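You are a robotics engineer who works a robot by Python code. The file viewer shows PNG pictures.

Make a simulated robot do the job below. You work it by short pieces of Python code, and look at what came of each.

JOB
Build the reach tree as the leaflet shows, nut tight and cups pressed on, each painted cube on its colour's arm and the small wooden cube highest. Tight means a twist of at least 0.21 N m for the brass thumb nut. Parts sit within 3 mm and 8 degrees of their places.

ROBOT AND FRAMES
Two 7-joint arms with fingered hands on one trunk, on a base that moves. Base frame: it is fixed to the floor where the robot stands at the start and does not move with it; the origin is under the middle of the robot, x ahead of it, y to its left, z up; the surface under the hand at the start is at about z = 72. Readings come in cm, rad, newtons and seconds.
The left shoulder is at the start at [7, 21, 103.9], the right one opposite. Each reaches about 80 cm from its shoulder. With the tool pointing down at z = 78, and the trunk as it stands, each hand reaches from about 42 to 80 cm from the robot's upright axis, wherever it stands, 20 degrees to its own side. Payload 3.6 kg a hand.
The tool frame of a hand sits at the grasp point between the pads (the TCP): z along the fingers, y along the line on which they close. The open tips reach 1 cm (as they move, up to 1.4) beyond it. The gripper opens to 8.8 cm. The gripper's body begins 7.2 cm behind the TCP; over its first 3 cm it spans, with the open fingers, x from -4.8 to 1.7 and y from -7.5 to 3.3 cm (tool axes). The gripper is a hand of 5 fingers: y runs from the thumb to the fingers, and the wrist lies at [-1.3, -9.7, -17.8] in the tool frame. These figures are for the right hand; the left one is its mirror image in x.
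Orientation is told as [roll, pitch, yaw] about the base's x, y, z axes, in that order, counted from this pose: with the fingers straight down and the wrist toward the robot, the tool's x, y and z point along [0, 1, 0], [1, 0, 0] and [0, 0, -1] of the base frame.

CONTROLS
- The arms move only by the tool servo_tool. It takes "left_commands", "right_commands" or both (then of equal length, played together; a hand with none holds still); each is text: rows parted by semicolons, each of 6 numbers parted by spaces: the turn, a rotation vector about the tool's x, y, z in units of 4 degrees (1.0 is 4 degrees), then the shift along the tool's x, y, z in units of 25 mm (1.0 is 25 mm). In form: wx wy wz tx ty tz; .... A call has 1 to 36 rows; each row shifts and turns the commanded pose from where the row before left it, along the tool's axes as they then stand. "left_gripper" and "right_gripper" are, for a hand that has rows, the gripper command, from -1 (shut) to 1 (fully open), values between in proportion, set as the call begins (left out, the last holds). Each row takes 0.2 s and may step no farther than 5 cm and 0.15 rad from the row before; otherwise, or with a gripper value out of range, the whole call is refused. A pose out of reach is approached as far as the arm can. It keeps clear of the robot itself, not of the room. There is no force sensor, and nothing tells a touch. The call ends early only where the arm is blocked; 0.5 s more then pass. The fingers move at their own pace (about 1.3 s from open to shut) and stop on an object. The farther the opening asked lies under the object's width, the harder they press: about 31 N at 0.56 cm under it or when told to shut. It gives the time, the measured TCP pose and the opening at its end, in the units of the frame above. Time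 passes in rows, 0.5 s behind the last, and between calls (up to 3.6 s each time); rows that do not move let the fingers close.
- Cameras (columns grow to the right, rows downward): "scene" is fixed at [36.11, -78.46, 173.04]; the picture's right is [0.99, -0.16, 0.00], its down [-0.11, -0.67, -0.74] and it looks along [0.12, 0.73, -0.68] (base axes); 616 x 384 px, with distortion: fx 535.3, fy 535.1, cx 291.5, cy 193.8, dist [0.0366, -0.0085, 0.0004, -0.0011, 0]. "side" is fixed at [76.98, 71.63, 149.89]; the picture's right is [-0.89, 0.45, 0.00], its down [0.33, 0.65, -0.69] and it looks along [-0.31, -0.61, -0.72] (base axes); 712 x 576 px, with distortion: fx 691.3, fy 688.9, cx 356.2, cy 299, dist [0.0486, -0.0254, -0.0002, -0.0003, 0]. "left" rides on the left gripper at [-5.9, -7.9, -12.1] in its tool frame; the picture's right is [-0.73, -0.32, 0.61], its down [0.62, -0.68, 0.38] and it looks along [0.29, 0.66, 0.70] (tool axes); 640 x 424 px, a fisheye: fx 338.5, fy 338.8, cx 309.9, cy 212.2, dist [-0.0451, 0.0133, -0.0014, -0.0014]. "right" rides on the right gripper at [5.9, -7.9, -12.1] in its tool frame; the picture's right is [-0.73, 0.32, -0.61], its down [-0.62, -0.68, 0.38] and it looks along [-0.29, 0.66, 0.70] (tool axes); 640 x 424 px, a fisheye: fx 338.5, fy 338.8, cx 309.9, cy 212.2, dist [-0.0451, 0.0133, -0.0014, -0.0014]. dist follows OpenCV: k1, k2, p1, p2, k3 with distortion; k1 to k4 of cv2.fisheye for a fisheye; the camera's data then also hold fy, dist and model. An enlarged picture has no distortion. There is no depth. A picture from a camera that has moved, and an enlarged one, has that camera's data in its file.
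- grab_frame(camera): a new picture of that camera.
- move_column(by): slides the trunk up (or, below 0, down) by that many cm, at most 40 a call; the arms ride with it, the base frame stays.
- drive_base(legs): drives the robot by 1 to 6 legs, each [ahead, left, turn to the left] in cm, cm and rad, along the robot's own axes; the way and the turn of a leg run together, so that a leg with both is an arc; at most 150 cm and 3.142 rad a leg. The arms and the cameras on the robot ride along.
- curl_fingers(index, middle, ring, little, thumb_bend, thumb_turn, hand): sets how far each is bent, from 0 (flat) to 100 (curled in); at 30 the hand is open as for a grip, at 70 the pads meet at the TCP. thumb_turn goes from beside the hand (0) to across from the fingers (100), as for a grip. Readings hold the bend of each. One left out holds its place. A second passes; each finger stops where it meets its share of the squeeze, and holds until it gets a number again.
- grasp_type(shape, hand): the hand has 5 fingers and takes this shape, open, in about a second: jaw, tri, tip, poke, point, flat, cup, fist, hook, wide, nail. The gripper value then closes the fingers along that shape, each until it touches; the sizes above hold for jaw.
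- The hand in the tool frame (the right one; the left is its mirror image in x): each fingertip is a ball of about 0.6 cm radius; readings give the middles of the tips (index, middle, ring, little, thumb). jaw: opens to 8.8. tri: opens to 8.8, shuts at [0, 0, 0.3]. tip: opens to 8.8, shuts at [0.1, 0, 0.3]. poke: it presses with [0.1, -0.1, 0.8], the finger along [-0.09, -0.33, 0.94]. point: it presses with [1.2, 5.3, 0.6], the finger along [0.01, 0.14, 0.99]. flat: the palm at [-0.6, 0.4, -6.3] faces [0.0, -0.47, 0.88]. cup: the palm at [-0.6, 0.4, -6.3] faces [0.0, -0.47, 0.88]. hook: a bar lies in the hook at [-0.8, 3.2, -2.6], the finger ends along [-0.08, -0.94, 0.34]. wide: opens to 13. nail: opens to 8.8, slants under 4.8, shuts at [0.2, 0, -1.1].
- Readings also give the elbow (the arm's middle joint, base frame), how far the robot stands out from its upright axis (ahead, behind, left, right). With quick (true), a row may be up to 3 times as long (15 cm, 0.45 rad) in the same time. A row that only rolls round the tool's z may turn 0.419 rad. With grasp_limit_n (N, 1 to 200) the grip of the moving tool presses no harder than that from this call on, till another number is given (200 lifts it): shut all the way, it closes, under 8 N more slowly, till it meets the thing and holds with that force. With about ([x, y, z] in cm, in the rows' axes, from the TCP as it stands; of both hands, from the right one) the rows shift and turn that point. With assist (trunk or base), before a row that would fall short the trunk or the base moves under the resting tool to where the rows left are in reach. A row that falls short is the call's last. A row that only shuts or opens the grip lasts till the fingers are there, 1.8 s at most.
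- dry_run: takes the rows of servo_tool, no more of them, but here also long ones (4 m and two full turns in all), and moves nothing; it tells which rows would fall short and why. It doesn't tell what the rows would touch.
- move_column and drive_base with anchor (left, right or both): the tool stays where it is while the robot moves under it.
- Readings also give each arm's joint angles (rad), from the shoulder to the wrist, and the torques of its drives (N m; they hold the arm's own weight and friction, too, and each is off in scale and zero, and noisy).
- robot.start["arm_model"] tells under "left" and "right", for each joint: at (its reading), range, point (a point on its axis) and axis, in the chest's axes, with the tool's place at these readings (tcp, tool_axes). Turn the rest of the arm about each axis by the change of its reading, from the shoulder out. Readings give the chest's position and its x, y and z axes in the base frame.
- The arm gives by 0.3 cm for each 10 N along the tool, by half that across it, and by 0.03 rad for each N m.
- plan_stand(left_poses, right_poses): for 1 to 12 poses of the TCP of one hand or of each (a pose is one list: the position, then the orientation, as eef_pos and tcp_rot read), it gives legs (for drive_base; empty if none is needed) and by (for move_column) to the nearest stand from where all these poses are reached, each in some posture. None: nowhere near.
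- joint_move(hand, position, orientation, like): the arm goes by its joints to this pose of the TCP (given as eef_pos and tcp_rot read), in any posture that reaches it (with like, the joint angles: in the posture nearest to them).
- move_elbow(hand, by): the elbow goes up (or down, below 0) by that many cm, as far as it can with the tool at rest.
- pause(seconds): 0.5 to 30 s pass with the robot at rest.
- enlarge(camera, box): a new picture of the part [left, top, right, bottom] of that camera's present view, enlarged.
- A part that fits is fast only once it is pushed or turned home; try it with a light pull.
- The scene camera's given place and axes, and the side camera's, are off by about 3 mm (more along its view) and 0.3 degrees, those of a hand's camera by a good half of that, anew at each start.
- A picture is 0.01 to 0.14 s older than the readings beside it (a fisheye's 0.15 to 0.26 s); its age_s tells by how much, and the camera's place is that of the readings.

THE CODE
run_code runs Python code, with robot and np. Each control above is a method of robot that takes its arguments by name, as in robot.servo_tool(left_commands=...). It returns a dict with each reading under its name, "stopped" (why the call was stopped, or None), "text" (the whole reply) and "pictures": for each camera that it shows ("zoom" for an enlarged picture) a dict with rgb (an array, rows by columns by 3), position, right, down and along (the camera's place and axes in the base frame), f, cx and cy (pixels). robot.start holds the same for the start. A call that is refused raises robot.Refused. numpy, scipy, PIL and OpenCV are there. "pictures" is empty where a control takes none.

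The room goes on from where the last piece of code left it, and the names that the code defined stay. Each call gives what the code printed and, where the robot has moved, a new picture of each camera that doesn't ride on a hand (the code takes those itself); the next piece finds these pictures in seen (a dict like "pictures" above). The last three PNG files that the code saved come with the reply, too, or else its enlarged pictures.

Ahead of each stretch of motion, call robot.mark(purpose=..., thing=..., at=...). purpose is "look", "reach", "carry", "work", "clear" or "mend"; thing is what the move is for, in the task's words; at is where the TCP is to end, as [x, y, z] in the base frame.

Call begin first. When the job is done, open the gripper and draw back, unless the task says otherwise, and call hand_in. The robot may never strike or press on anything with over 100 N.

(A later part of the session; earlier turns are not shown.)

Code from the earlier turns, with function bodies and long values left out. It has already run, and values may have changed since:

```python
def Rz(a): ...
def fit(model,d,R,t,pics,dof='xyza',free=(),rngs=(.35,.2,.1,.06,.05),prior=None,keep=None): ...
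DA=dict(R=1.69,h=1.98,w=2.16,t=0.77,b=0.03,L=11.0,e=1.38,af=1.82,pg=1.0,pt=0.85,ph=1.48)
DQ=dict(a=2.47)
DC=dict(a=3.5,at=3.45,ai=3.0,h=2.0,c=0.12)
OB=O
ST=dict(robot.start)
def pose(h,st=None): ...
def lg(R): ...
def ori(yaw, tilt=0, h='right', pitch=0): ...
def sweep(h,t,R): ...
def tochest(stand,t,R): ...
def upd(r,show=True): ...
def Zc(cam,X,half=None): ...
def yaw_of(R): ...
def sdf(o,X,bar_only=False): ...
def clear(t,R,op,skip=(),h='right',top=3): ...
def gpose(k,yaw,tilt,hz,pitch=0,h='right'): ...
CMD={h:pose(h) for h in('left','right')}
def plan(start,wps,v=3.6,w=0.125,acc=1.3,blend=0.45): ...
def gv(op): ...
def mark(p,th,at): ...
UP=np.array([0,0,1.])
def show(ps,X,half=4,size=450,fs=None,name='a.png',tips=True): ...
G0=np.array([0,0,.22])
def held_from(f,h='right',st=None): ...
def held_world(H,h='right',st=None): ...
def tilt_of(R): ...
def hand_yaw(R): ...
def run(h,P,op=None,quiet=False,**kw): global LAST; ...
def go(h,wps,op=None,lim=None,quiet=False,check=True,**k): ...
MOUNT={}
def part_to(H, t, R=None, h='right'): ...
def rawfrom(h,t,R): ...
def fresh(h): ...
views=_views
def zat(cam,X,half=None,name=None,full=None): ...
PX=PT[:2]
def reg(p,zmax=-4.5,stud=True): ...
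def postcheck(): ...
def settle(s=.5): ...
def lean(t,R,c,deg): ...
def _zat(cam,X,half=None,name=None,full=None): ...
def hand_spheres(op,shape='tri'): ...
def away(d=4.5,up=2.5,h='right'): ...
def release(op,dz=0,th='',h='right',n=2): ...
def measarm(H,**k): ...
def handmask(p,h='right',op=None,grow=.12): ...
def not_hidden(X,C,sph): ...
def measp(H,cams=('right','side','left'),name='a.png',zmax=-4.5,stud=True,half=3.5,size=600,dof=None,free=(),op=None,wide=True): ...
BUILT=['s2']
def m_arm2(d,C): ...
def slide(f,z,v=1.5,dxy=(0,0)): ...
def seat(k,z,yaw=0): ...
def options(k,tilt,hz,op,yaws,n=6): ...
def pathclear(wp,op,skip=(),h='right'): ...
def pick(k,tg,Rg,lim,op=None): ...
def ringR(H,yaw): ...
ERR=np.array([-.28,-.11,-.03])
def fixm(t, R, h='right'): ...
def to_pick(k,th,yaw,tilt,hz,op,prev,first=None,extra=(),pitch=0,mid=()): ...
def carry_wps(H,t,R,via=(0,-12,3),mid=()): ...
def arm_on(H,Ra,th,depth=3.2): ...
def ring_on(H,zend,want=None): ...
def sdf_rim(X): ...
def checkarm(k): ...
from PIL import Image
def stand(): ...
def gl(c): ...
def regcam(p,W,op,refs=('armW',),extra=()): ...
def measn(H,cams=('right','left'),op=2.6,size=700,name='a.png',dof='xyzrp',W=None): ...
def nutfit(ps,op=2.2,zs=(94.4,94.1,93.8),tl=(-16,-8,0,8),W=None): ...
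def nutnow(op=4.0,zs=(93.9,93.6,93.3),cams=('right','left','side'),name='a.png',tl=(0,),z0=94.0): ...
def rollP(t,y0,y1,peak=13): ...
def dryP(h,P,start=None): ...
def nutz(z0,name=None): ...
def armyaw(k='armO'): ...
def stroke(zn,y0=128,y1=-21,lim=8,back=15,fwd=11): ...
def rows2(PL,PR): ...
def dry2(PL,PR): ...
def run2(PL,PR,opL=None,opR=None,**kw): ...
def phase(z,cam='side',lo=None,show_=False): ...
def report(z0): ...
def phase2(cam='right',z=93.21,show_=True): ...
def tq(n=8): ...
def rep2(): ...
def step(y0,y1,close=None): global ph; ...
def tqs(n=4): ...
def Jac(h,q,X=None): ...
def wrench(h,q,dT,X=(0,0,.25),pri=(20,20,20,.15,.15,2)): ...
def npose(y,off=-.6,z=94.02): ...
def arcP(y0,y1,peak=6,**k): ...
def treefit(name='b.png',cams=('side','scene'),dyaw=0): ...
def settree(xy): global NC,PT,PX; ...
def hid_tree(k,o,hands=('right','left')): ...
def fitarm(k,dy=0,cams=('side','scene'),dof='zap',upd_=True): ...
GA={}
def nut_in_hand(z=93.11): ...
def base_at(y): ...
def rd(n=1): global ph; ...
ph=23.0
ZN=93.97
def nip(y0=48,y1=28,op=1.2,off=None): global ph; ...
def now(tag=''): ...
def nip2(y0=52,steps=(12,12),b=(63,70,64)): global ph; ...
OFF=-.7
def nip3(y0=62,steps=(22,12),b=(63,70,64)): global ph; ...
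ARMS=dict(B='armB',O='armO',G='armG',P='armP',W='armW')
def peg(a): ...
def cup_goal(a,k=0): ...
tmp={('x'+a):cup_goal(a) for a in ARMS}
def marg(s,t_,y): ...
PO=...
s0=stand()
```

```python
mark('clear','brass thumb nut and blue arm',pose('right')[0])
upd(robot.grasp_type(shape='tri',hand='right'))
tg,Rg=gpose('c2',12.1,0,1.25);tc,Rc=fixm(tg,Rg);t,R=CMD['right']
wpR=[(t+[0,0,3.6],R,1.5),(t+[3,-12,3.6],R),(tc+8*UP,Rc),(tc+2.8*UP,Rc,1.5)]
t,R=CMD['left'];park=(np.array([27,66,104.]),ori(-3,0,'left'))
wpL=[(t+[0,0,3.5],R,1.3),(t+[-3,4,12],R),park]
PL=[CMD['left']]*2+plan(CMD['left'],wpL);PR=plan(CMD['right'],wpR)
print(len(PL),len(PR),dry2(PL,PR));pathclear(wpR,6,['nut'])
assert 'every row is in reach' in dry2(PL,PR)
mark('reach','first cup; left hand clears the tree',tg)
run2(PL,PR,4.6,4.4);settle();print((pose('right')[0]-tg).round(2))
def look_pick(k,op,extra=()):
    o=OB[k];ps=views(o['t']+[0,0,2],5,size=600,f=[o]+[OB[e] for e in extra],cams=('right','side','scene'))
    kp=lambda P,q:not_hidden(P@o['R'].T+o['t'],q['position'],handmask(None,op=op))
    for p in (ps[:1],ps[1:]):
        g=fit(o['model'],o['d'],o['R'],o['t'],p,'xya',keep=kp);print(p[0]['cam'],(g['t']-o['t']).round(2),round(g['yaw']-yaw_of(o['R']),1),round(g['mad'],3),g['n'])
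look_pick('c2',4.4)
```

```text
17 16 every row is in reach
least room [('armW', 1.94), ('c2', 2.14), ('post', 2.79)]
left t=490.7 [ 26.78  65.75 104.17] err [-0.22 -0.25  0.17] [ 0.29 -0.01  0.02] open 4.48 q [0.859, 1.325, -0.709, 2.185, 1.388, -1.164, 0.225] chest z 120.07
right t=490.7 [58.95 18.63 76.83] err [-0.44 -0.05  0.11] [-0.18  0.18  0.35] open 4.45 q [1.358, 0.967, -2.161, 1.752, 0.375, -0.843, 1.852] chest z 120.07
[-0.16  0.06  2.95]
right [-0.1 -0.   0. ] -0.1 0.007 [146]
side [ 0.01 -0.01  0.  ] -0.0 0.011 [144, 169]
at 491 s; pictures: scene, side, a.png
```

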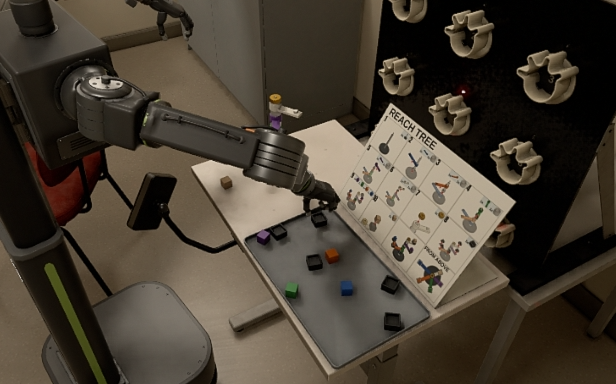

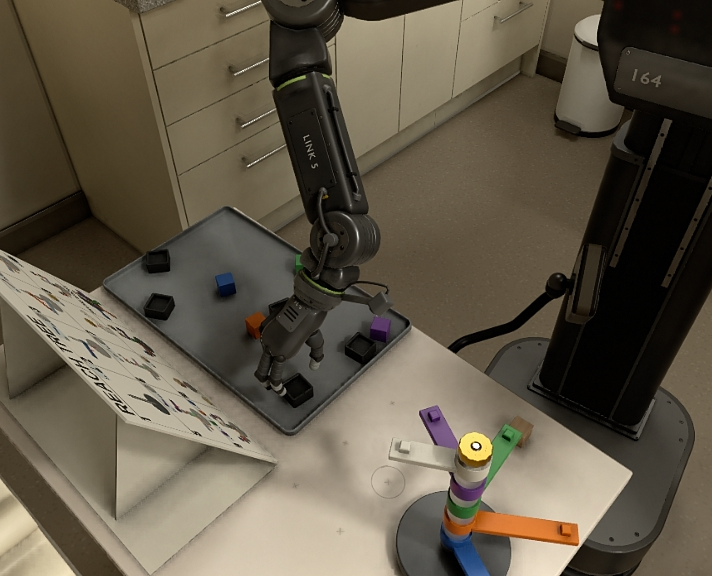

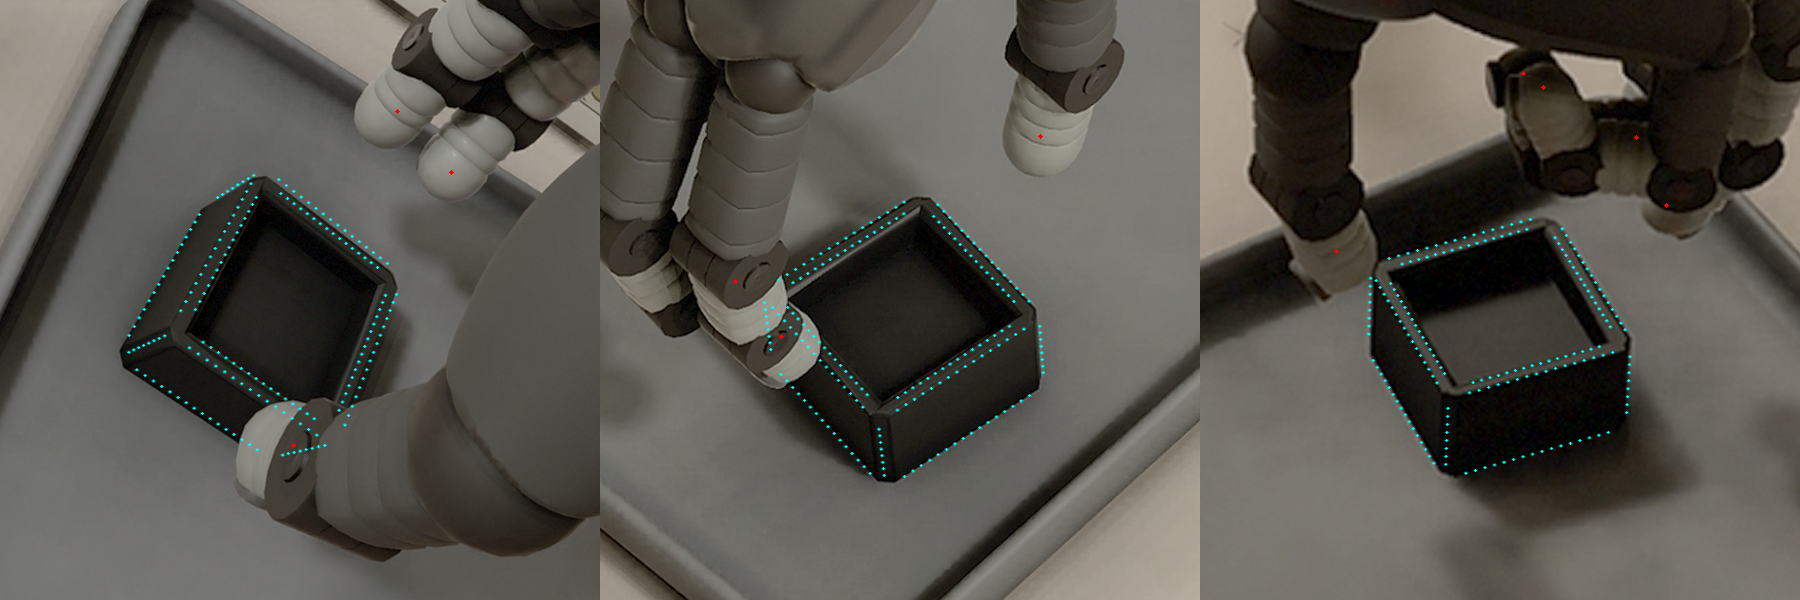

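```python
TG=np.zeros(3);g=treefit(name=None)
allps=[]
for k in ['armB','armO','armG','armP','armW']:
    g_,ps=fitarm(k,0,cams=('side','scene'),dof='xyza' if k!='armB' else 'za');GA[k]=g_
    OB[k]=dict(OB[k],t=g_['t'],R=Rz(g_['yaw']))
for a in ARMS: print(a,peg(a).round(2))
ims=[]
for a in 'WPGOB':
    ps=views(peg(a)+[0,0,.3],2,('side','scene','left'),name=None);show(ps,peg(a)+[0,0,.3],2,300,[OB[ARMS[a]]],'t.png');ims.append(np.array(Image.open('t.png').convert('RGB').resize((900,300))) if len(ps)==3 else np.pad(np.array(Image.open('t.png').convert('RGB')),((0,0),(0,900-300*len(ps)),(0,0))))
Image.fromarray(np.vstack(ims)).save('b.png')
mark('reach','first cup',tg)
H=pick('c2',tg+[-.04,0,0],Rg,9)
```

```text
base moved [ 0. -0.  0.] 0.011 [77, 57]
armB [51.83 46.37 75.54] yaw 86.24 tilt [0. 0.] mad 0.012 [20]
armO [51.8  46.34 79.24] yaw 144.99 tilt [0. 0.] mad 0.007 [211, 76]
armG [51.83 46.35 83.12] yaw -154.18 tilt [0. 0.] mad 0.011 [193, 101]
armP [51.84 46.37 86.92] yaw -96.84 tilt [0. 0.] mad 0.008 [177, 203]
armW [51.83 46.38 90.69] yaw -39.25 tilt [0. 0.] mad 0.012 [212, 219]
B [52.65 58.85 76.34]
O [42.79 52.65 80.04]
G [43.28 42.21 83.92]
P [50.88 38.43 87.72]
W [56.86 42.27 91.49]
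at grasp [ 0.1   0.   -0.06]
right t=494.2 [59.16 18.57 73.82] err [-0.35 -0.05  0.05] [-0.39  0.08  0.68] open 2.86 q [1.271, 0.922, -2.14, 1.662, 0.309, -0.805, 1.897] chest z 120.07
  tips [[0.72, 1.9, 0.27], [-0.67, 1.93, 0.31], [-2.12, -0.64, -5.13], [-2.99, -0.7, -5.65], [-0.03, -2.19, 0.22]] [58.0, 58.0, 98.0, 99.0, 55.0, 100.0]
at 494 s; pictures: scene, side, t.png, b.png
```

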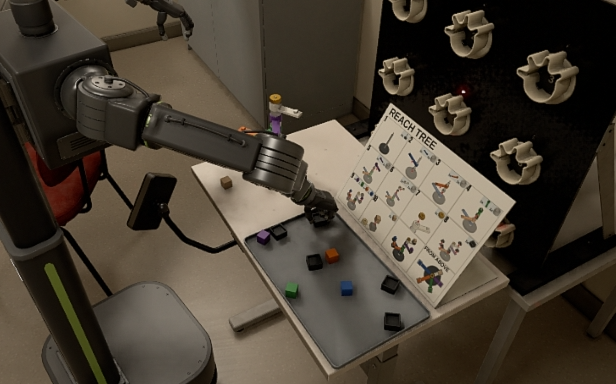

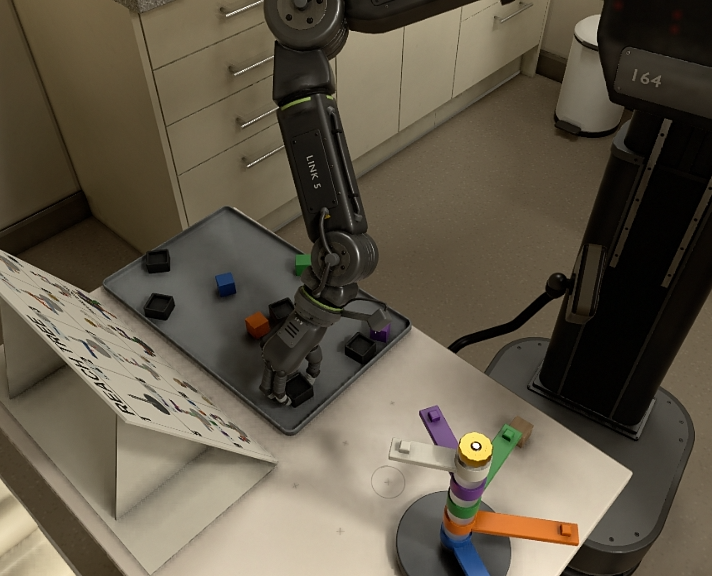

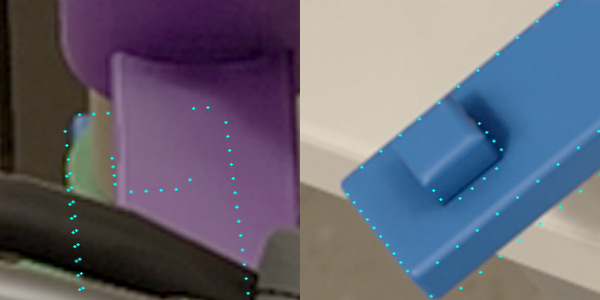

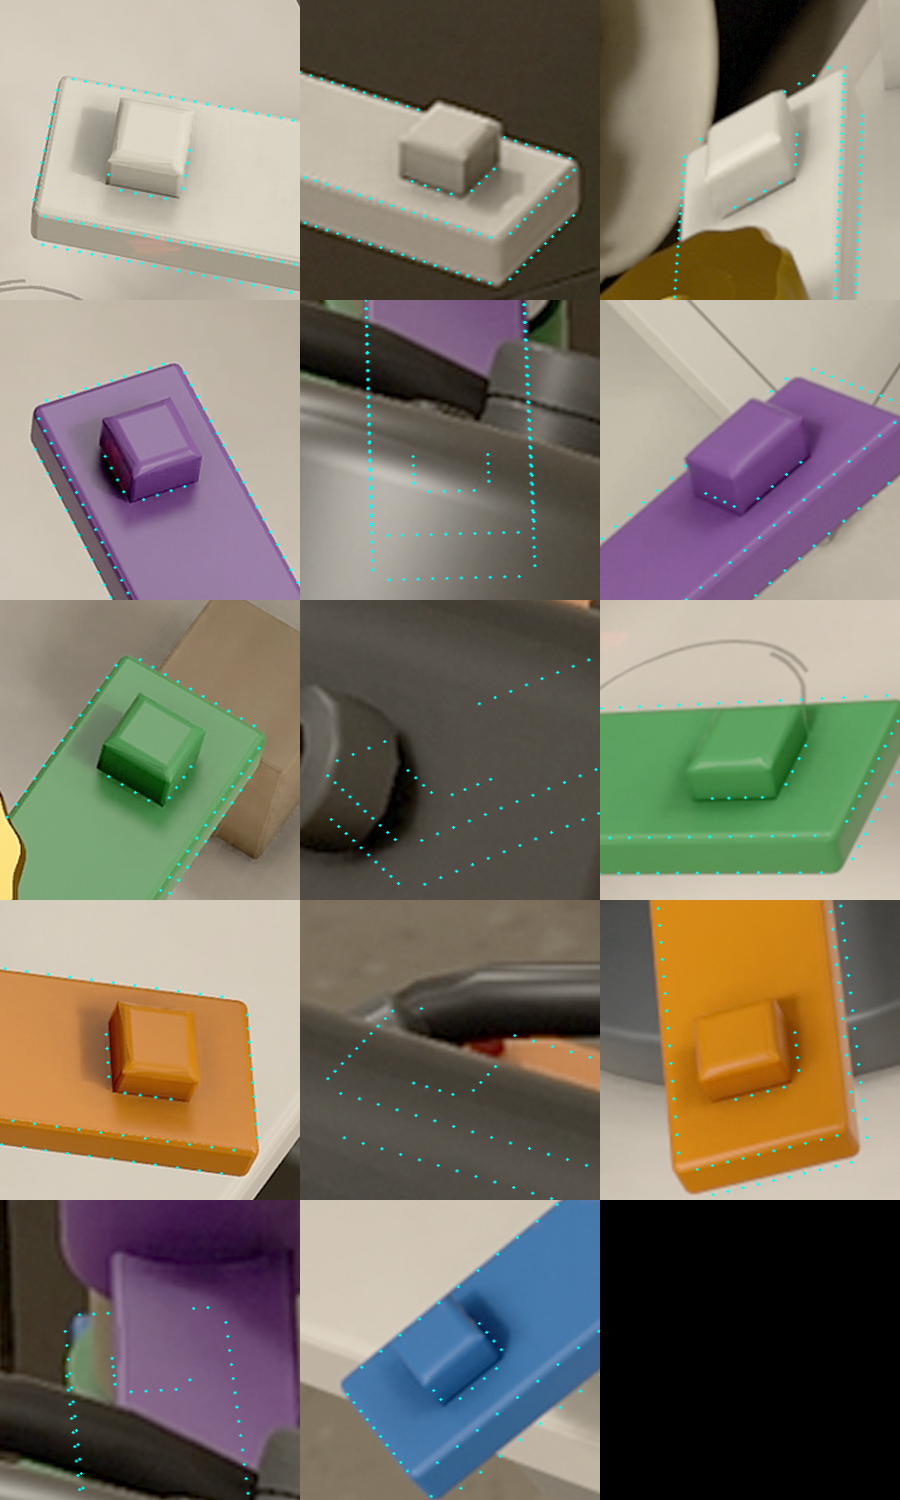

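```python
for k,z in dict(armB=75.58,armO=79.36,armG=83.16,armP=86.93,armW=90.71).items():
    OB[k]=dict(OB[k],t=np.r_[PX,z])
    g_,ps=fitarm(k,0,cams=('side',) if k!='armB' else ('side','left'),dof='xya' if k!='armB' else 'a');OB[k]=dict(OB[k],t=g_['t'],R=Rz(g_['yaw']))
print({a:peg(a).round(2) for a in ARMS})
def goalR(H,a,hy):
    y0=yaw_of(OB[ARMS[a]]['R']);c=[Rz(y0+90*k) for k in range(4)]
    return min(c,key=lambda R_:abs((hand_yaw(R_@H['R'].T)-hy+180)%360-180))
def kp_scene(o,skip=(),others=(),hands=('right',)):
    def kp(P,q):
        Xw=P@o['R'].T+o['t'];v=q['position']-Xw;v/=np.linalg.norm(v,axis=1,keepdims=True)
        Qq=Xw[:,None]+v[:,None]*np.arange(.15,22,.25)[None,:,None];ok=np.ones(len(P),bool)
        for b in [OB[kk] for kk in BUILT if kk not in skip]+list(others): ok&=~(sdf(b,Qq)<.02).any(1)
        return ok&not_hidden(Xw,q['position'],handmask(None,op=max(ST['right_opening'],1)))
    return kp
def measc(H,a,cams=('right','side','left'),name='a.png',W=None,half=3.6,size=600,ref=None,dof='xyzrpa',quiet=False):
    W=W or held_world(H);k=ARMS[a];o=OB[k];X=(W['t']+peg(a))/2+[0,0,.6];ps=[];msg=''
    for p in views(X,half,cams,name=None):
        if p['cam'] in MOUNT:
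            L=o['d']['L'];pw=Zc(p['cam'],o['t']+o['R']@[L*.45,0,.7],L*.5+2.5)
            g=fit(o['model'],o['d'],o['R'],o['t'],[p,pw],'xy',rngs=(.35,.2,.1,.06,.05),keep=kp_scene(o,[k],[W]));d=g['t']-o['t']
            msg+=f"reg {p['cam']} {d[:2].round(2)} {g['mad']:.3f} {g['n']}; ";p=dict(p,position=p['position']-d)
        ps.append(p)
    f=min([fit(W['model'],W['d'],W['R'],W['t']+dz*UP,ps,dof,rngs=(.4,.3,.2,.12,.08,.05),keep=kp_scene(W)) for dz in(-.12,.12)],key=lambda f:f['mad'])
    e=f['t']-peg(a);dy=(yaw_of(f['R'])-yaw_of(o['R'])+45)%90-45
    print(msg,'\noff peg',e[:2].round(3),'above bar',e[2].round(2),'tilt',tilt_of(f['R']),'yaw err',round(dy,1),'mad',round(f['mad'],3),f['n'],'| moved in hand',(f['t']-W['t']).round(2),np.degrees(lg(f['R']@W['R'].T)).round(1))
    if name: show(ps,X,half,size,[f,o],name)
    return held_from(f),f,ps
A='P';Rc_=goalR(H,A,-7);wp=carry_wps(H,peg(A)+[0,0,1.3],Rc_,via=(1,-7,2.5))
pathclear(wp,2.9,['c2']);mark('carry','cup for the purple arm',wp[-1][0])
go('right',wp);settle();H,f,ps=measc(H,A)
```

```text
armB [51.83 46.37 75.58] yaw 86.45 tilt [0. 0.] mad 0.023 [146]
armO [51.85 46.38 79.36] yaw 144.99 tilt [0. 0.] mad 0.007 [211]
armG [51.84 46.37 83.16] yaw -154.17 tilt [0. 0.] mad 0.01 [196]
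armP [51.83 46.38 86.93] yaw -96.82 tilt [0. 0.] mad 0.007 [176]
armW [51.83 46.38 90.71] yaw -39.13 tilt [0. 0.] mad 0.01 [212]
{'B': array([52.61, 58.85, 76.38]), 'O': array([42.84, 52.69, 80.16]), 'G': array([43.29, 42.23, 83.96]), 'P': array([50.88, 38.43, 87.73]), 'W': array([56.87, 42.28, 91.51])}
least room [('armP', 1.63), ('rim', 2.05), ('armP', 2.34)]
right t=498.0 [50.78 38.41 90.47] err [-0.43 -0.12  0.01] [-0.22  0.06  0.55] open 2.94 q [1.813, 0.283, -2.257, 1.784, 1.1, -1.295, 2.288] chest z 120.05
reg right [-0.15 -0.12] 0.010 [51, 156]; reg left [-0.11  0.11] 0.010 [104, 158];  
off peg [-0.166  0.125] above bar 1.47 tilt [ 0.86 -0.4 ] yaw err -0.4 mad 0.012 [102, 136, 114] | moved in hand [-0.02  0.14  0.12] [ 0.2  0.9 -0.3]
at 498 s; pictures: scene, side, a.png
```

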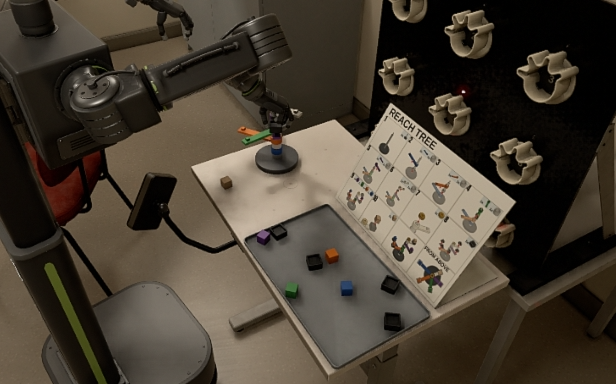

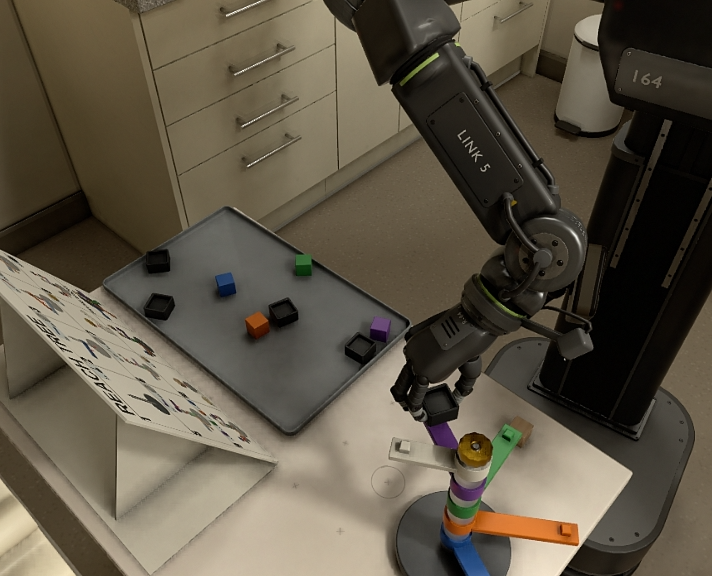

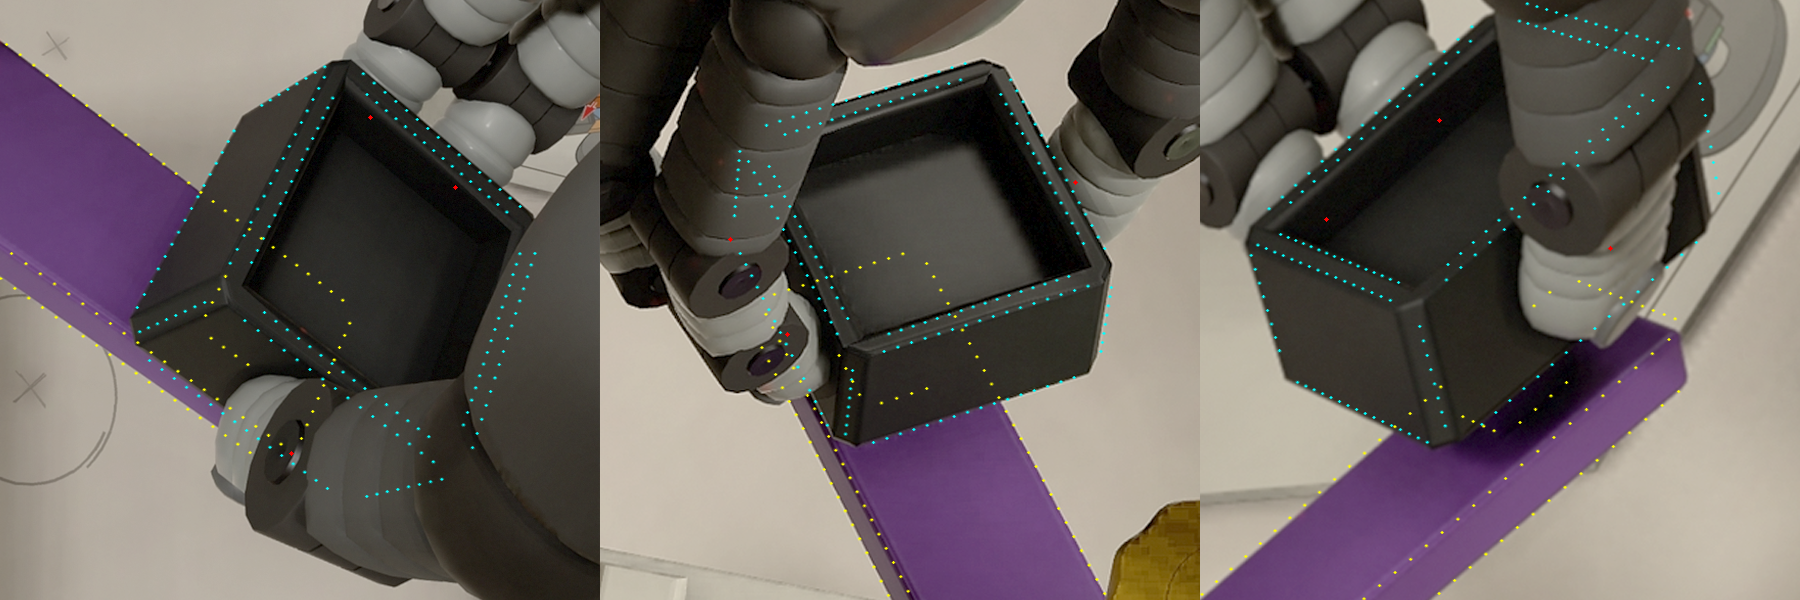

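```python
def approach(H,f,a,h,gain=.85,v=.3):
    Rg_=goalR(H,a,hand_yaw(pose('right')[1]));e=f['t']-peg(a)
    t1,R1=part_to(H,peg(a)+[*((1-gain)*e[:2]),h],Rg_);go('right',[(t1,R1,v)],quiet=True);settle()
approach(H,f,A,.88);H,f,ps=measc(H,A);Tb=np.array(ST['right_joint torques']);print(Tb)
```

```text
reg right [-0.07 -0.02] 0.012 [48, 155]; reg left [-0.1   0.11] 0.014 [105, 161];  
off peg [-0.099 -0.014] above bar 0.96 tilt [ 0.12 -0.08] yaw err -0.3 mad 0.011 [112, 136, 114] | moved in hand [-0.07 -0.09  0.02] [-0.1 -0.  -0.4]
[12.51  0.4   4.47 -1.04 -0.33 -0.33  0.03]
at 500 s; pictures: scene, side, a.png
```

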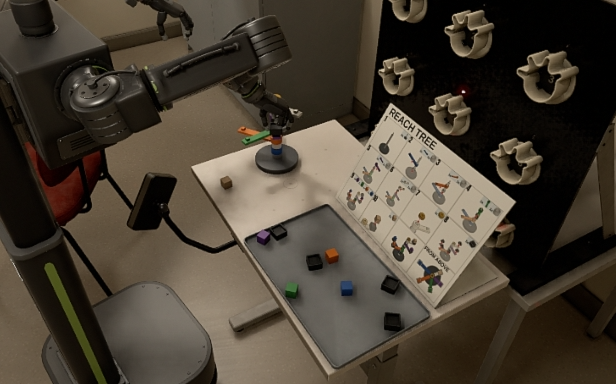

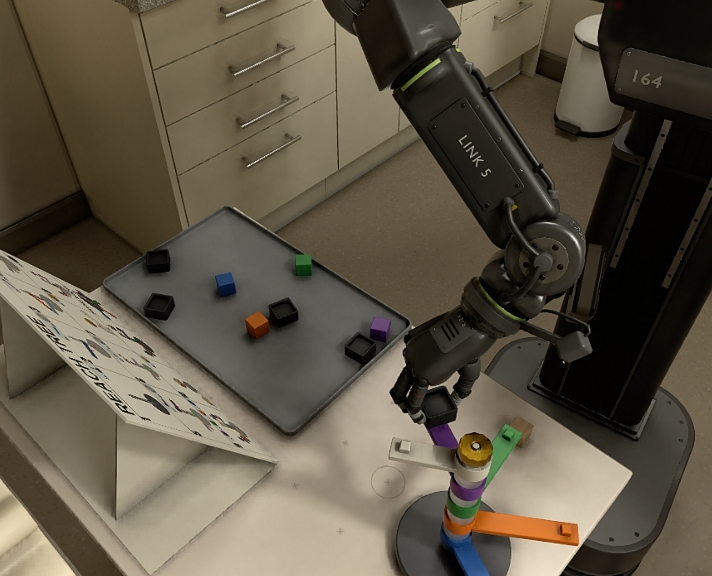

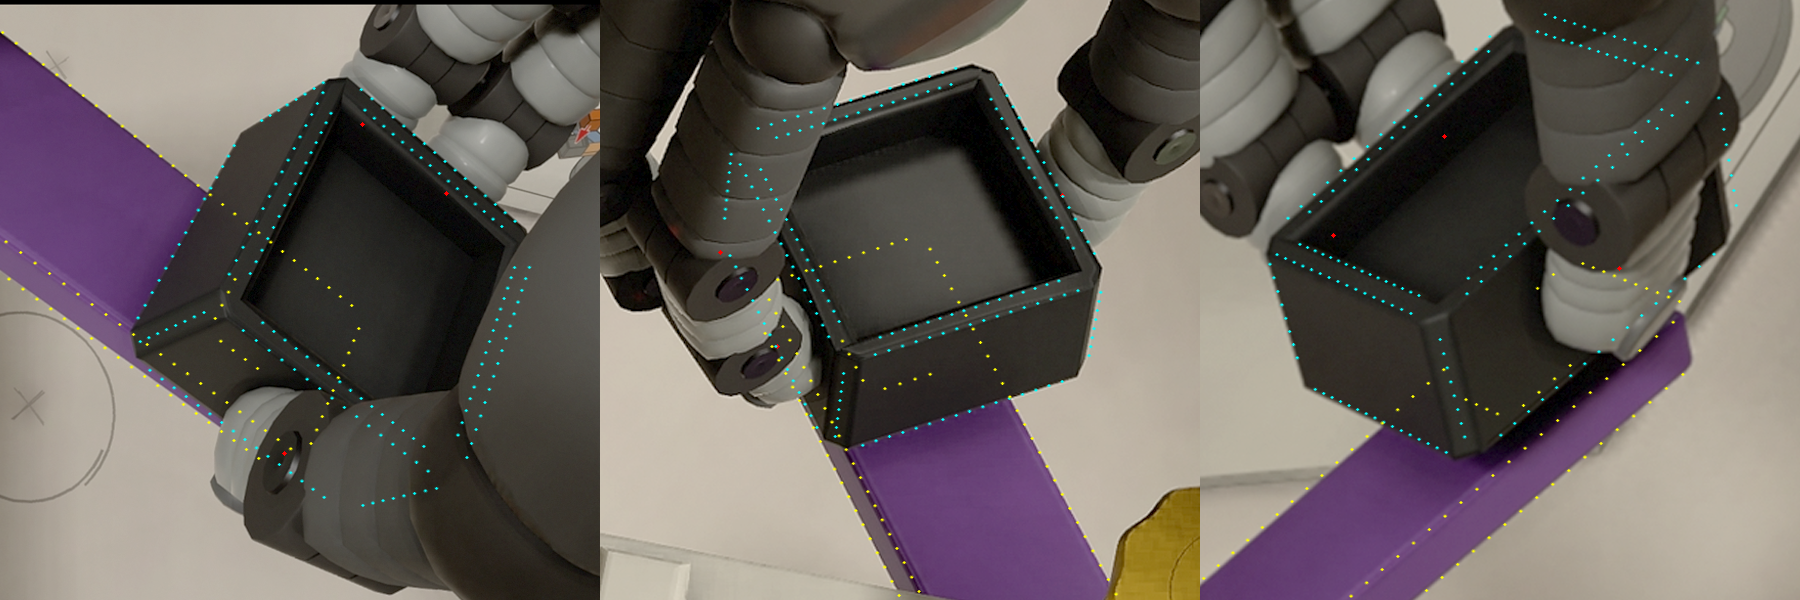

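```python
def force(Tb):
    w_=wrench('right',ST['right_joint angles'],np.array(ST['right_joint torques'])-Tb,X=(0,0,1))[0];print('force on the cup',w_[:3].round(1),'op',ST['right_opening']);return w_
def down(f,a,to,lim=None,v=.25,gain=.9):
    e=f['t']-peg(a);t1,R1=CMD['right'];t1=t1-np.r_[gain*e[:2],0];d=e[2]-to
    go('right',([(t1-.1*UP,R1,.15)] if e[2]>.75 and np.linalg.norm(e[:2])>.04 else [])+[(t1-d*UP,R1,v)],lim=lim,quiet=True);settle()
mark('work','press the cup onto the purple arm',peg(A)+[0,0,1.45])
down(f,A,0.0,lim=16);force(Tb);H,f,ps=measc(H,A)
```

```text
force on the cup [  2.    2.1 -12.4] op 2.61
reg right [-0.16 -0.12] 0.011 [34, 141]; reg left [-0.06 -0.04] 0.014 [74, 141];  
off peg [0.16  0.078] above bar 0.43 tilt [0.61 0.86] yaw err 1.7 mad 0.013 [111, 123, 111] | moved in hand [0.03 0.07 0.11] [-1.   0.6  1.9]
at 502 s; pictures: scene, side, a.png
```

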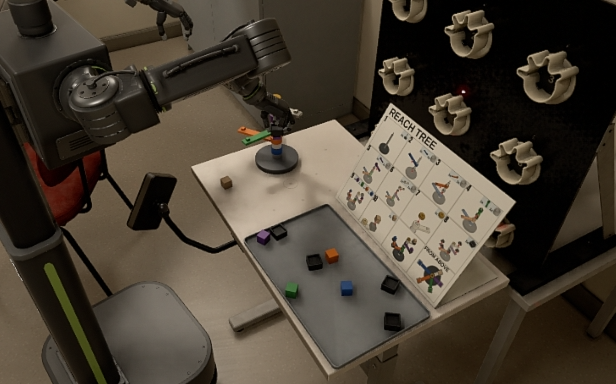

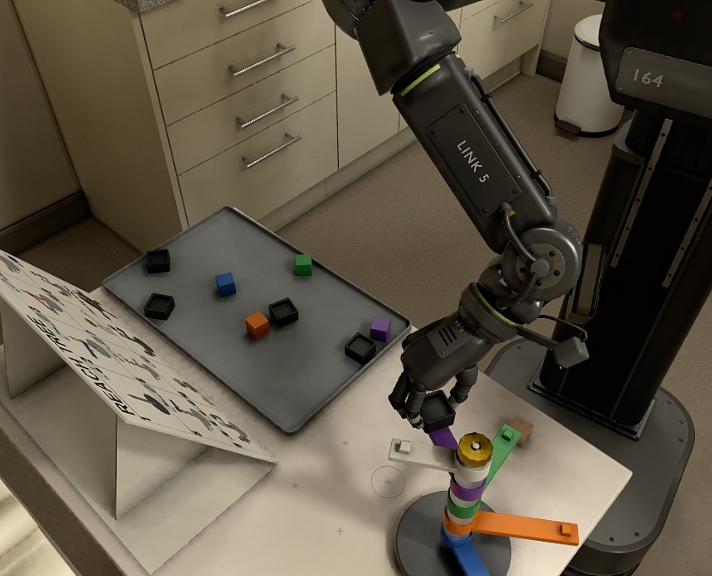

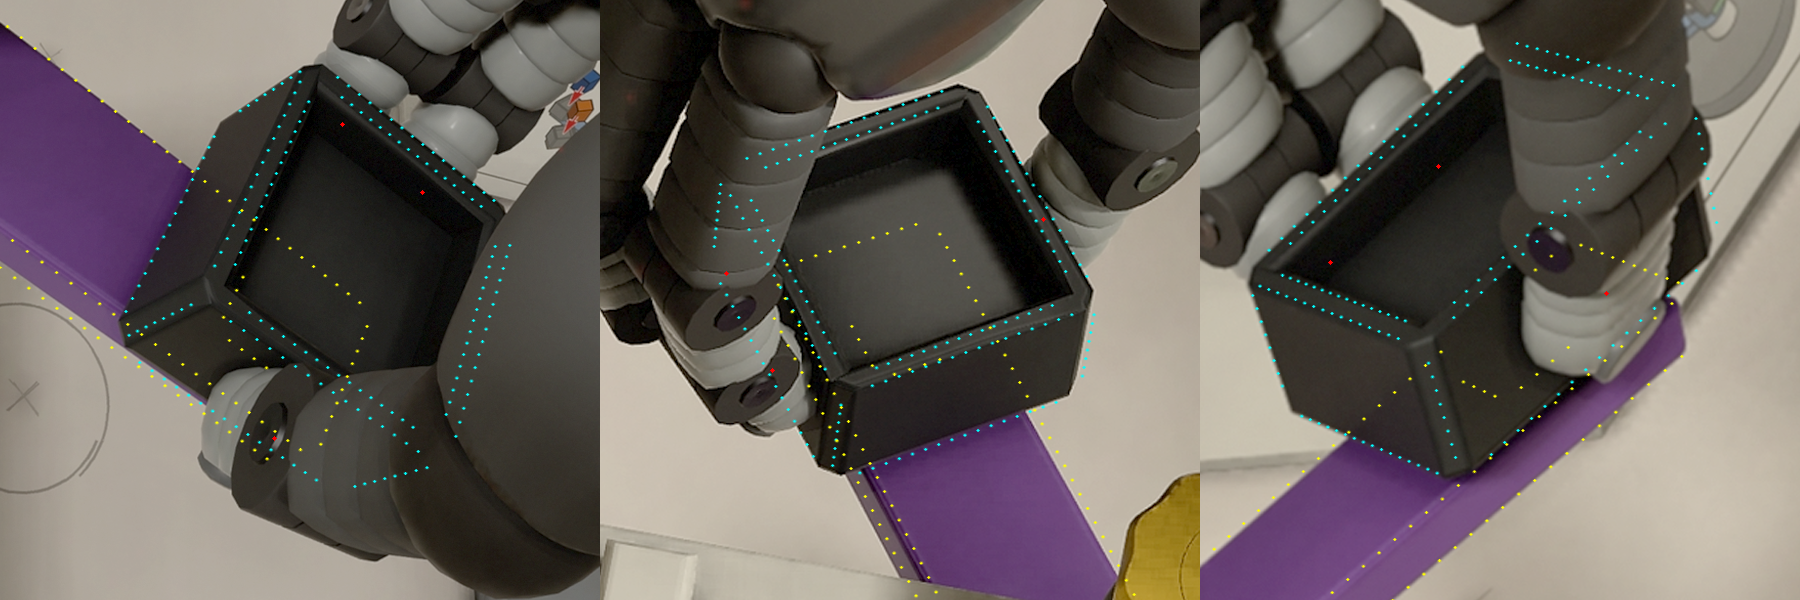

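```python
def armnow(a,W,dl=(-.1,.11,0),cams=('side','left'),dof='ap',name='b.png'):
    k=ARMS[a];o=OB[k];L=o['d']['L'];X=o['t']+o['R']@[L*.5,0,.7]
    ps=[dict(p,position=p['position']-np.array(dl)) if p['cam']=='left' else p for p in views(X,L*.5+2.5,cams,name=None)]
    g=fit(o['model'],o['d'],o['R'],o['t'],ps,dof,rngs=(.35,.2,.1,.06,.05),keep=kp_scene(o,[k],[W] if W else []))
    pg=g['t']+g['R']@[L,0,.8];print('peg moved',(pg-peg(a)).round(2),'hub',(g['t']-o['t']).round(2),'yaw',round(g['yaw']-yaw_of(o['R']),2),'mad',round(g['mad'],3),g['n'])
    if W: print('cup relative to peg',(g['R'].T@(W['t']-pg)).round(2),np.degrees(lg(g['R'].T@W['R'])).round(1))
    if name: show(ps,X,L*.5+2.5,700,[g]+([W] if W else []),name)
    return g,ps
g,ps_=armnow(A,None,dof='xyap');g,ps_=armnow(A,None)
f2=fit(f['model'],f['d'],f['R'],f['t'],ps_,'xyzrpa',rngs=(.2,.12,.08,.05),keep=kp_scene(f));pg=g['t']+g['R']@[8,0,.8];print((g['R'].T@(f2['t']-pg)).round(2),np.degrees(lg(g['R'].T@f2['R'])).round(1),f2['mad'])
show(ps_,peg(A),4,700,[g,f2],'b.png')
```

```text
peg moved [ 0.01 -0.09  0.04] hub [-0.1  -0.08  0.  ] yaw 0.55 mad 0.015 [116, 181]
peg moved [ 0.1  -0.01 -0.  ] hub [0. 0. 0.] yaw 0.73 mad 0.013 [137, 123]
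[-0.03  0.04  0.43] [-0.9 -0.  89.1] 0.01212840734109979
at 502 s; pictures: b.png
```

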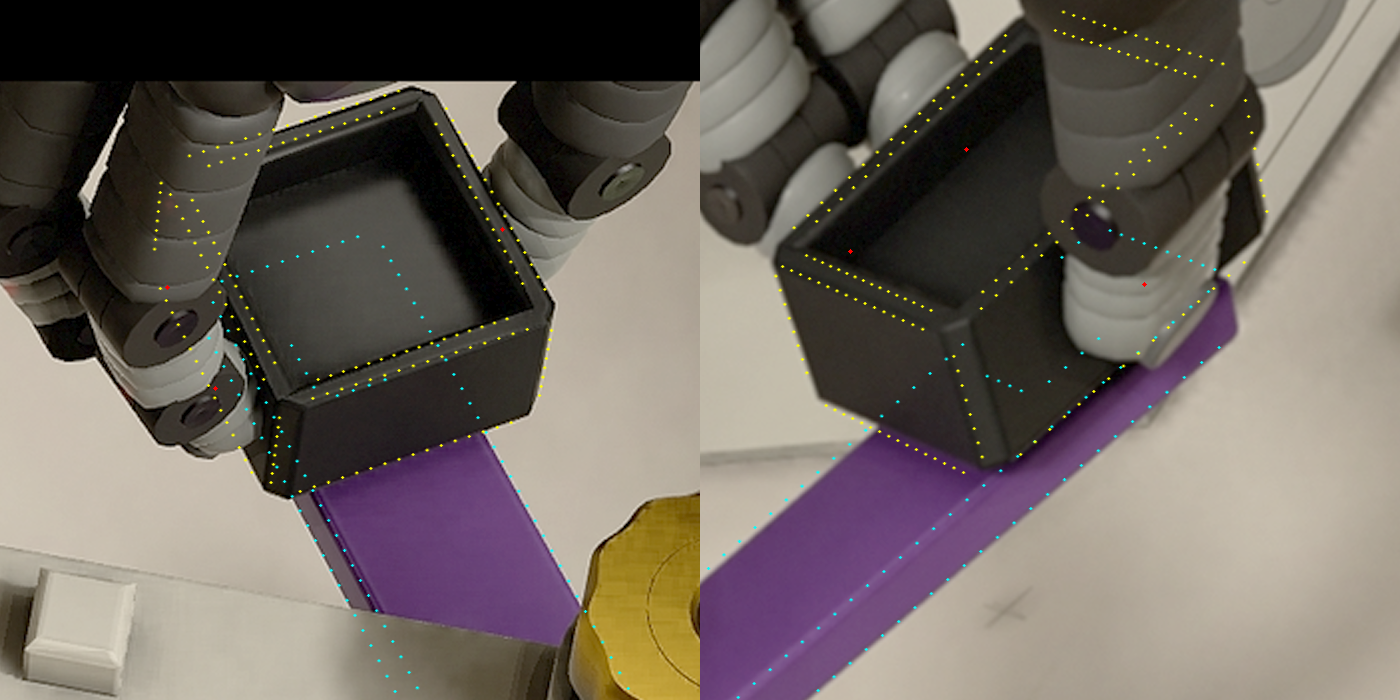

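```python
def depth(a,f,cams=('side','left'),dl=(-.1,.11,0),name='b.png'):
    g,ps_=armnow(a,None,dl,cams,name=None);L=OB[ARMS[a]]['d']['L']
    pz=[dict(p,position=p['position']-np.array(dl)) if p['cam']=='left' else p for p in views(f['t']+[0,0,.6],3.4,cams,name=None)]
    f2=min([fit(f['model'],f['d'],f['R'],f['t']+dz*UP,pz,'xyzrpa',rngs=(.3,.2,.12,.08,.05),keep=kp_scene(f,[])) for dz in (0,-.2,-.4)],key=lambda f:f['mad']/sum(f['n'])**.5);pg=g['t']+g['R']@[L,0,.8]
    r_=np.degrees(lg(g['R'].T@f2['R']@Rz(-round((yaw_of(f2['R'])-g['yaw'])/90)*90)))
    print('cup on peg',(g['R'].T@(f2['t']-pg)).round(2),r_.round(1),round(f2['mad'],3),f2['n'])
    if name: show(pz,f['t']+[0,0,.6],3.4,600,[g,f2],name)
    return f2,g
t1,R1=CMD['right'];go('right',[(t1+[-.08,-.04,-.4],R1,.2)],lim=24,quiet=True);force(Tb);settle();force(Tb);f,g=depth(A,f2);print(ST['right_fingertips'],held_from(f)['t'].round(2))
```

```text
force on the cup [ -1.1   1.2 -19.2] op 2.42
force on the cup [ -0.5   2.2 -10.9] op 2.31
peg moved [-0.05  0.01 -0.  ] hub [0. 0. 0.] yaw -0.32 mad 0.014 [129, 109]
cup on peg [ 0.13  0.07 -0.11] [-1.1  1.  -0.1] 0.008 [125, 105]
[[0.75, 1.67, 0.32], [-0.69, 1.79, 0.27], [-2.13, -0.35, -5.48], [-3.1, -0.43, -6.06], [0.0, -2.05, 0.2]] [-0.   -0.22  1.24]
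at 503 s; pictures: scene, side, b.png
```

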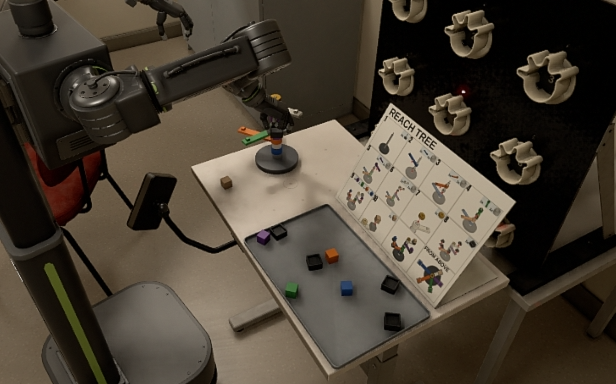

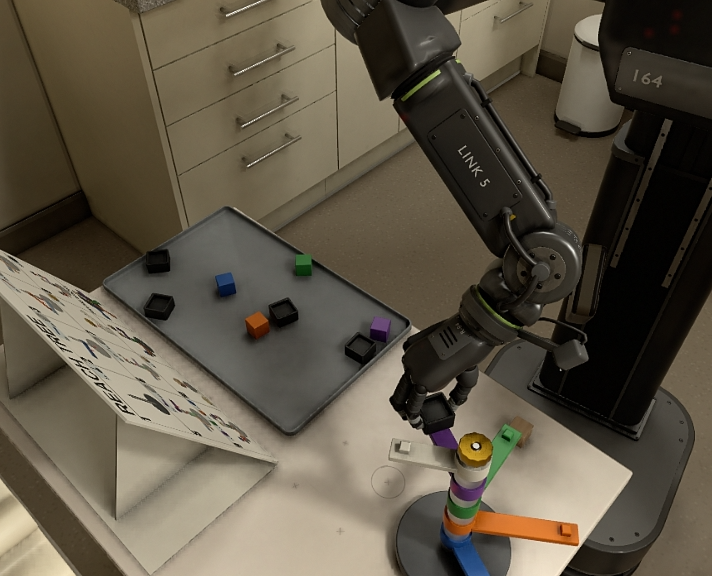

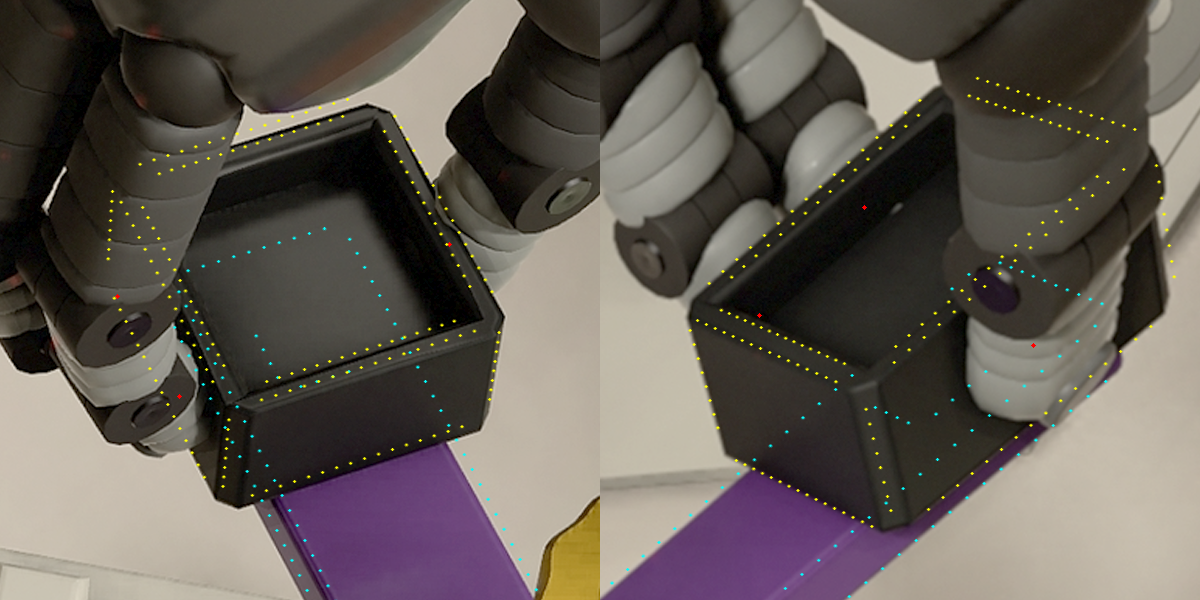

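```python
def regfree(cam,excl,others=()):
    # shift of a hand camera, from the arms that carry no load
    ds=[]
    for k in ['armB','armO','armG','armP','armW']:
        if k in excl: continue
        o=OB[k];L=o['d']['L']
        try:
            p=Zc(cam,o['t']+o['R']@[L*.5,0,.7],L*.5+2.5)
            g=fit(o['model'],o['d'],o['R'],o['t'],[p],'xy',rngs=(.35,.2,.1,.06,.05),keep=kp_scene(o,[k],others))
            if sum(g['n'])>60: ds.append((g['t']-o['t'],sum(g['n'])))
        except Exception as e: pass
    return np.median([d for d,n in ds],0),[(d[:2].round(2),n) for d,n in ds]
dl,info=regfree('left',['armP'],[f]);print(dl,info)
f=dict(f,t=peg(A)+[.08,0,.1]);f,g=depth(A,f,dl=dl)
H,f_,ps=measc(H,A,W=f)
```

```text
[-0.09551173 -0.0405623   0.        ] [(array([-0.  , -0.06]), 144), (array([-0.03, -0.07]), 195), (array([-0.17,  0.  ]), 189), (array([-0.16, -0.02]), 165)]
peg moved [-0.03  0.   -0.  ] hub [0. 0. 0.] yaw -0.21 mad 0.018 [132, 152]
cup on peg [ 0.01  0.06 -0.12] [-1.   1.1 -0.2] 0.008 [126, 110]
reg right [-0.02 -0.1 ] 0.011 [37, 144]; reg left [-0.15 -0.03] 0.011 [75, 145];  
off peg [0.062 0.016] above bar -0.09 tilt [ 0.29 -1.41] yaw err -0.2 mad 0.009 [103, 129, 102] | moved in hand [0.03 0.03 0.04] [ 0.2 -0.5  0.1]
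at 503 s; pictures: b.png, a.png
```

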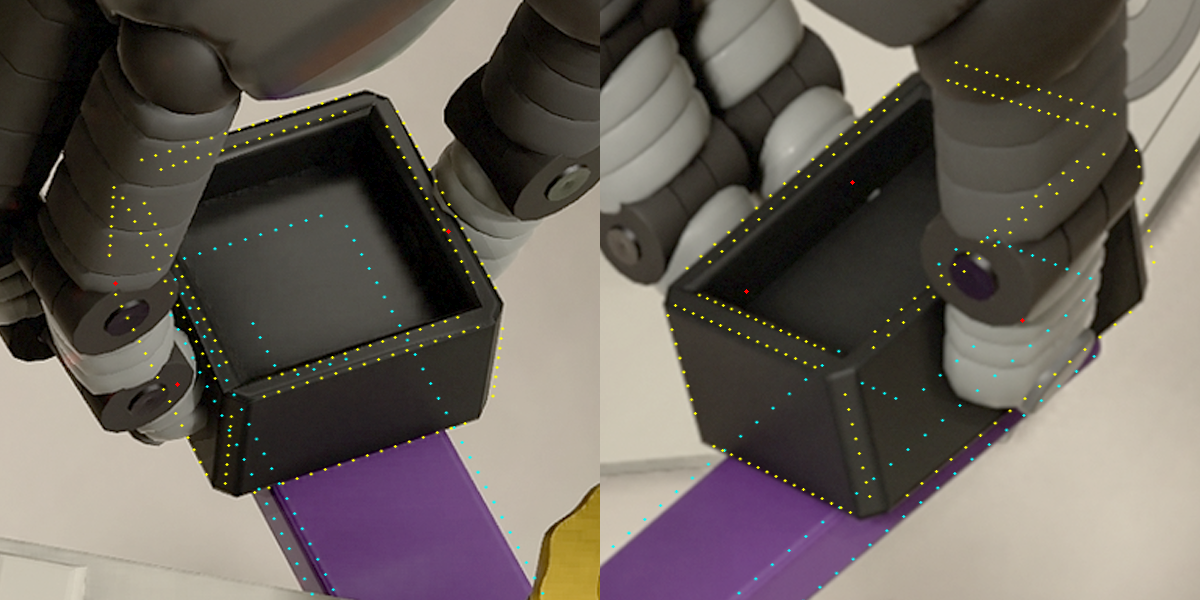

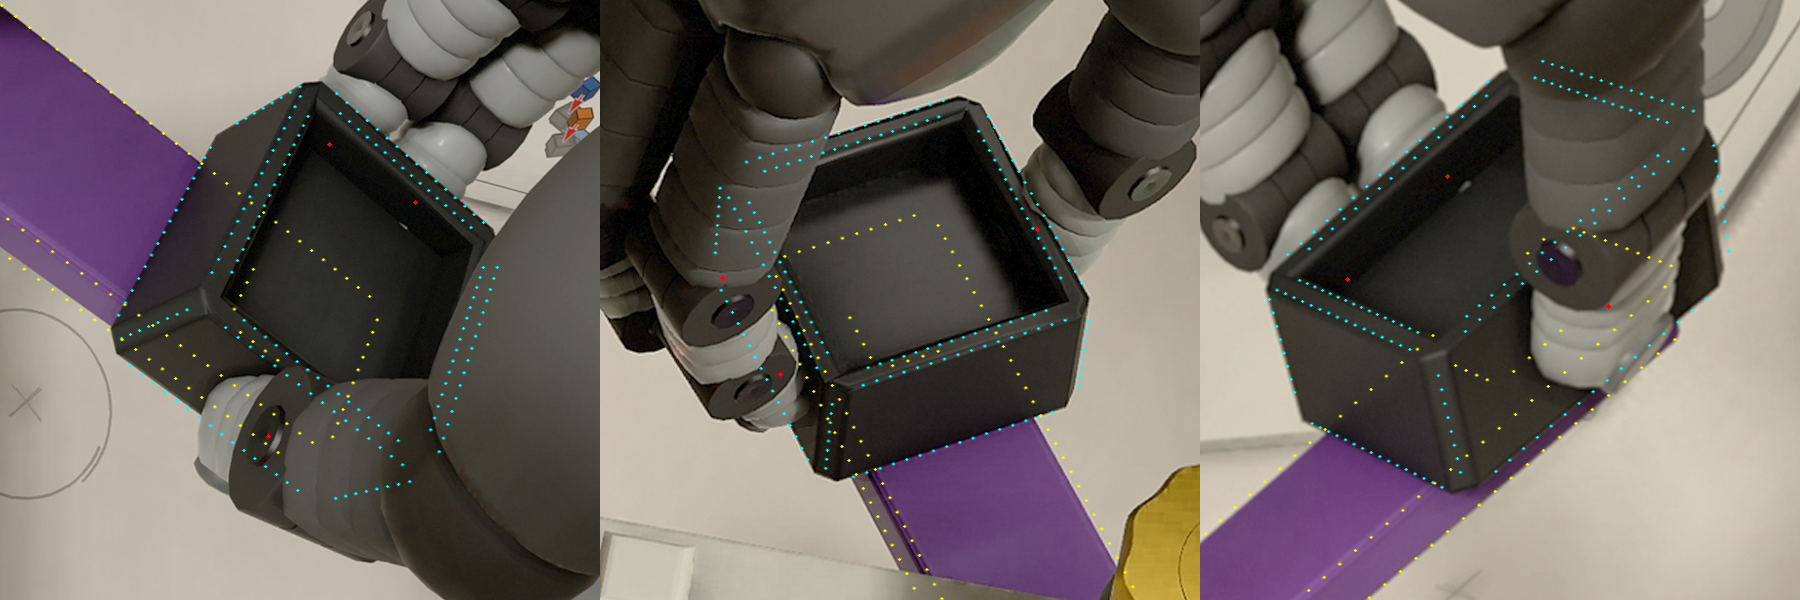

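```python
t1,R1=CMD['right'];mark('work','light pull on the cup',pose('right')[0]+[0,0,.3])
go('right',[(t1+.6*UP,R1,.25)],quiet=True);force(Tb);settle();force(Tb);H,f_,ps=measc(H,A,W=f_,name='b.png')
def seatcup(k,a):
    OB[k]=dict(OB[k],t=peg(a),R=Rz(yaw_of(OB[ARMS[a]]['R'])))
    if k not in BUILT: BUILT.append(k)
seatcup('c2','P')
```

```text
force on the cup [-0.2  0.4  4. ] op 2.27
force on the cup [-0.1  1.4  4. ] op 2.27
reg right [-0.1 -0. ] 0.008 [33, 137]; reg left [-0.19 -0.1 ] 0.017 [82, 137];  
off peg [ 0.028 -0.011] above bar -0.04 tilt [ 0.9  -0.79] yaw err 0.0 mad 0.011 [102, 118, 113] | moved in hand [-0.03 -0.03  0.05] [-0.6  0.6  0.3]
at 505 s; pictures: scene, side, b.png
```

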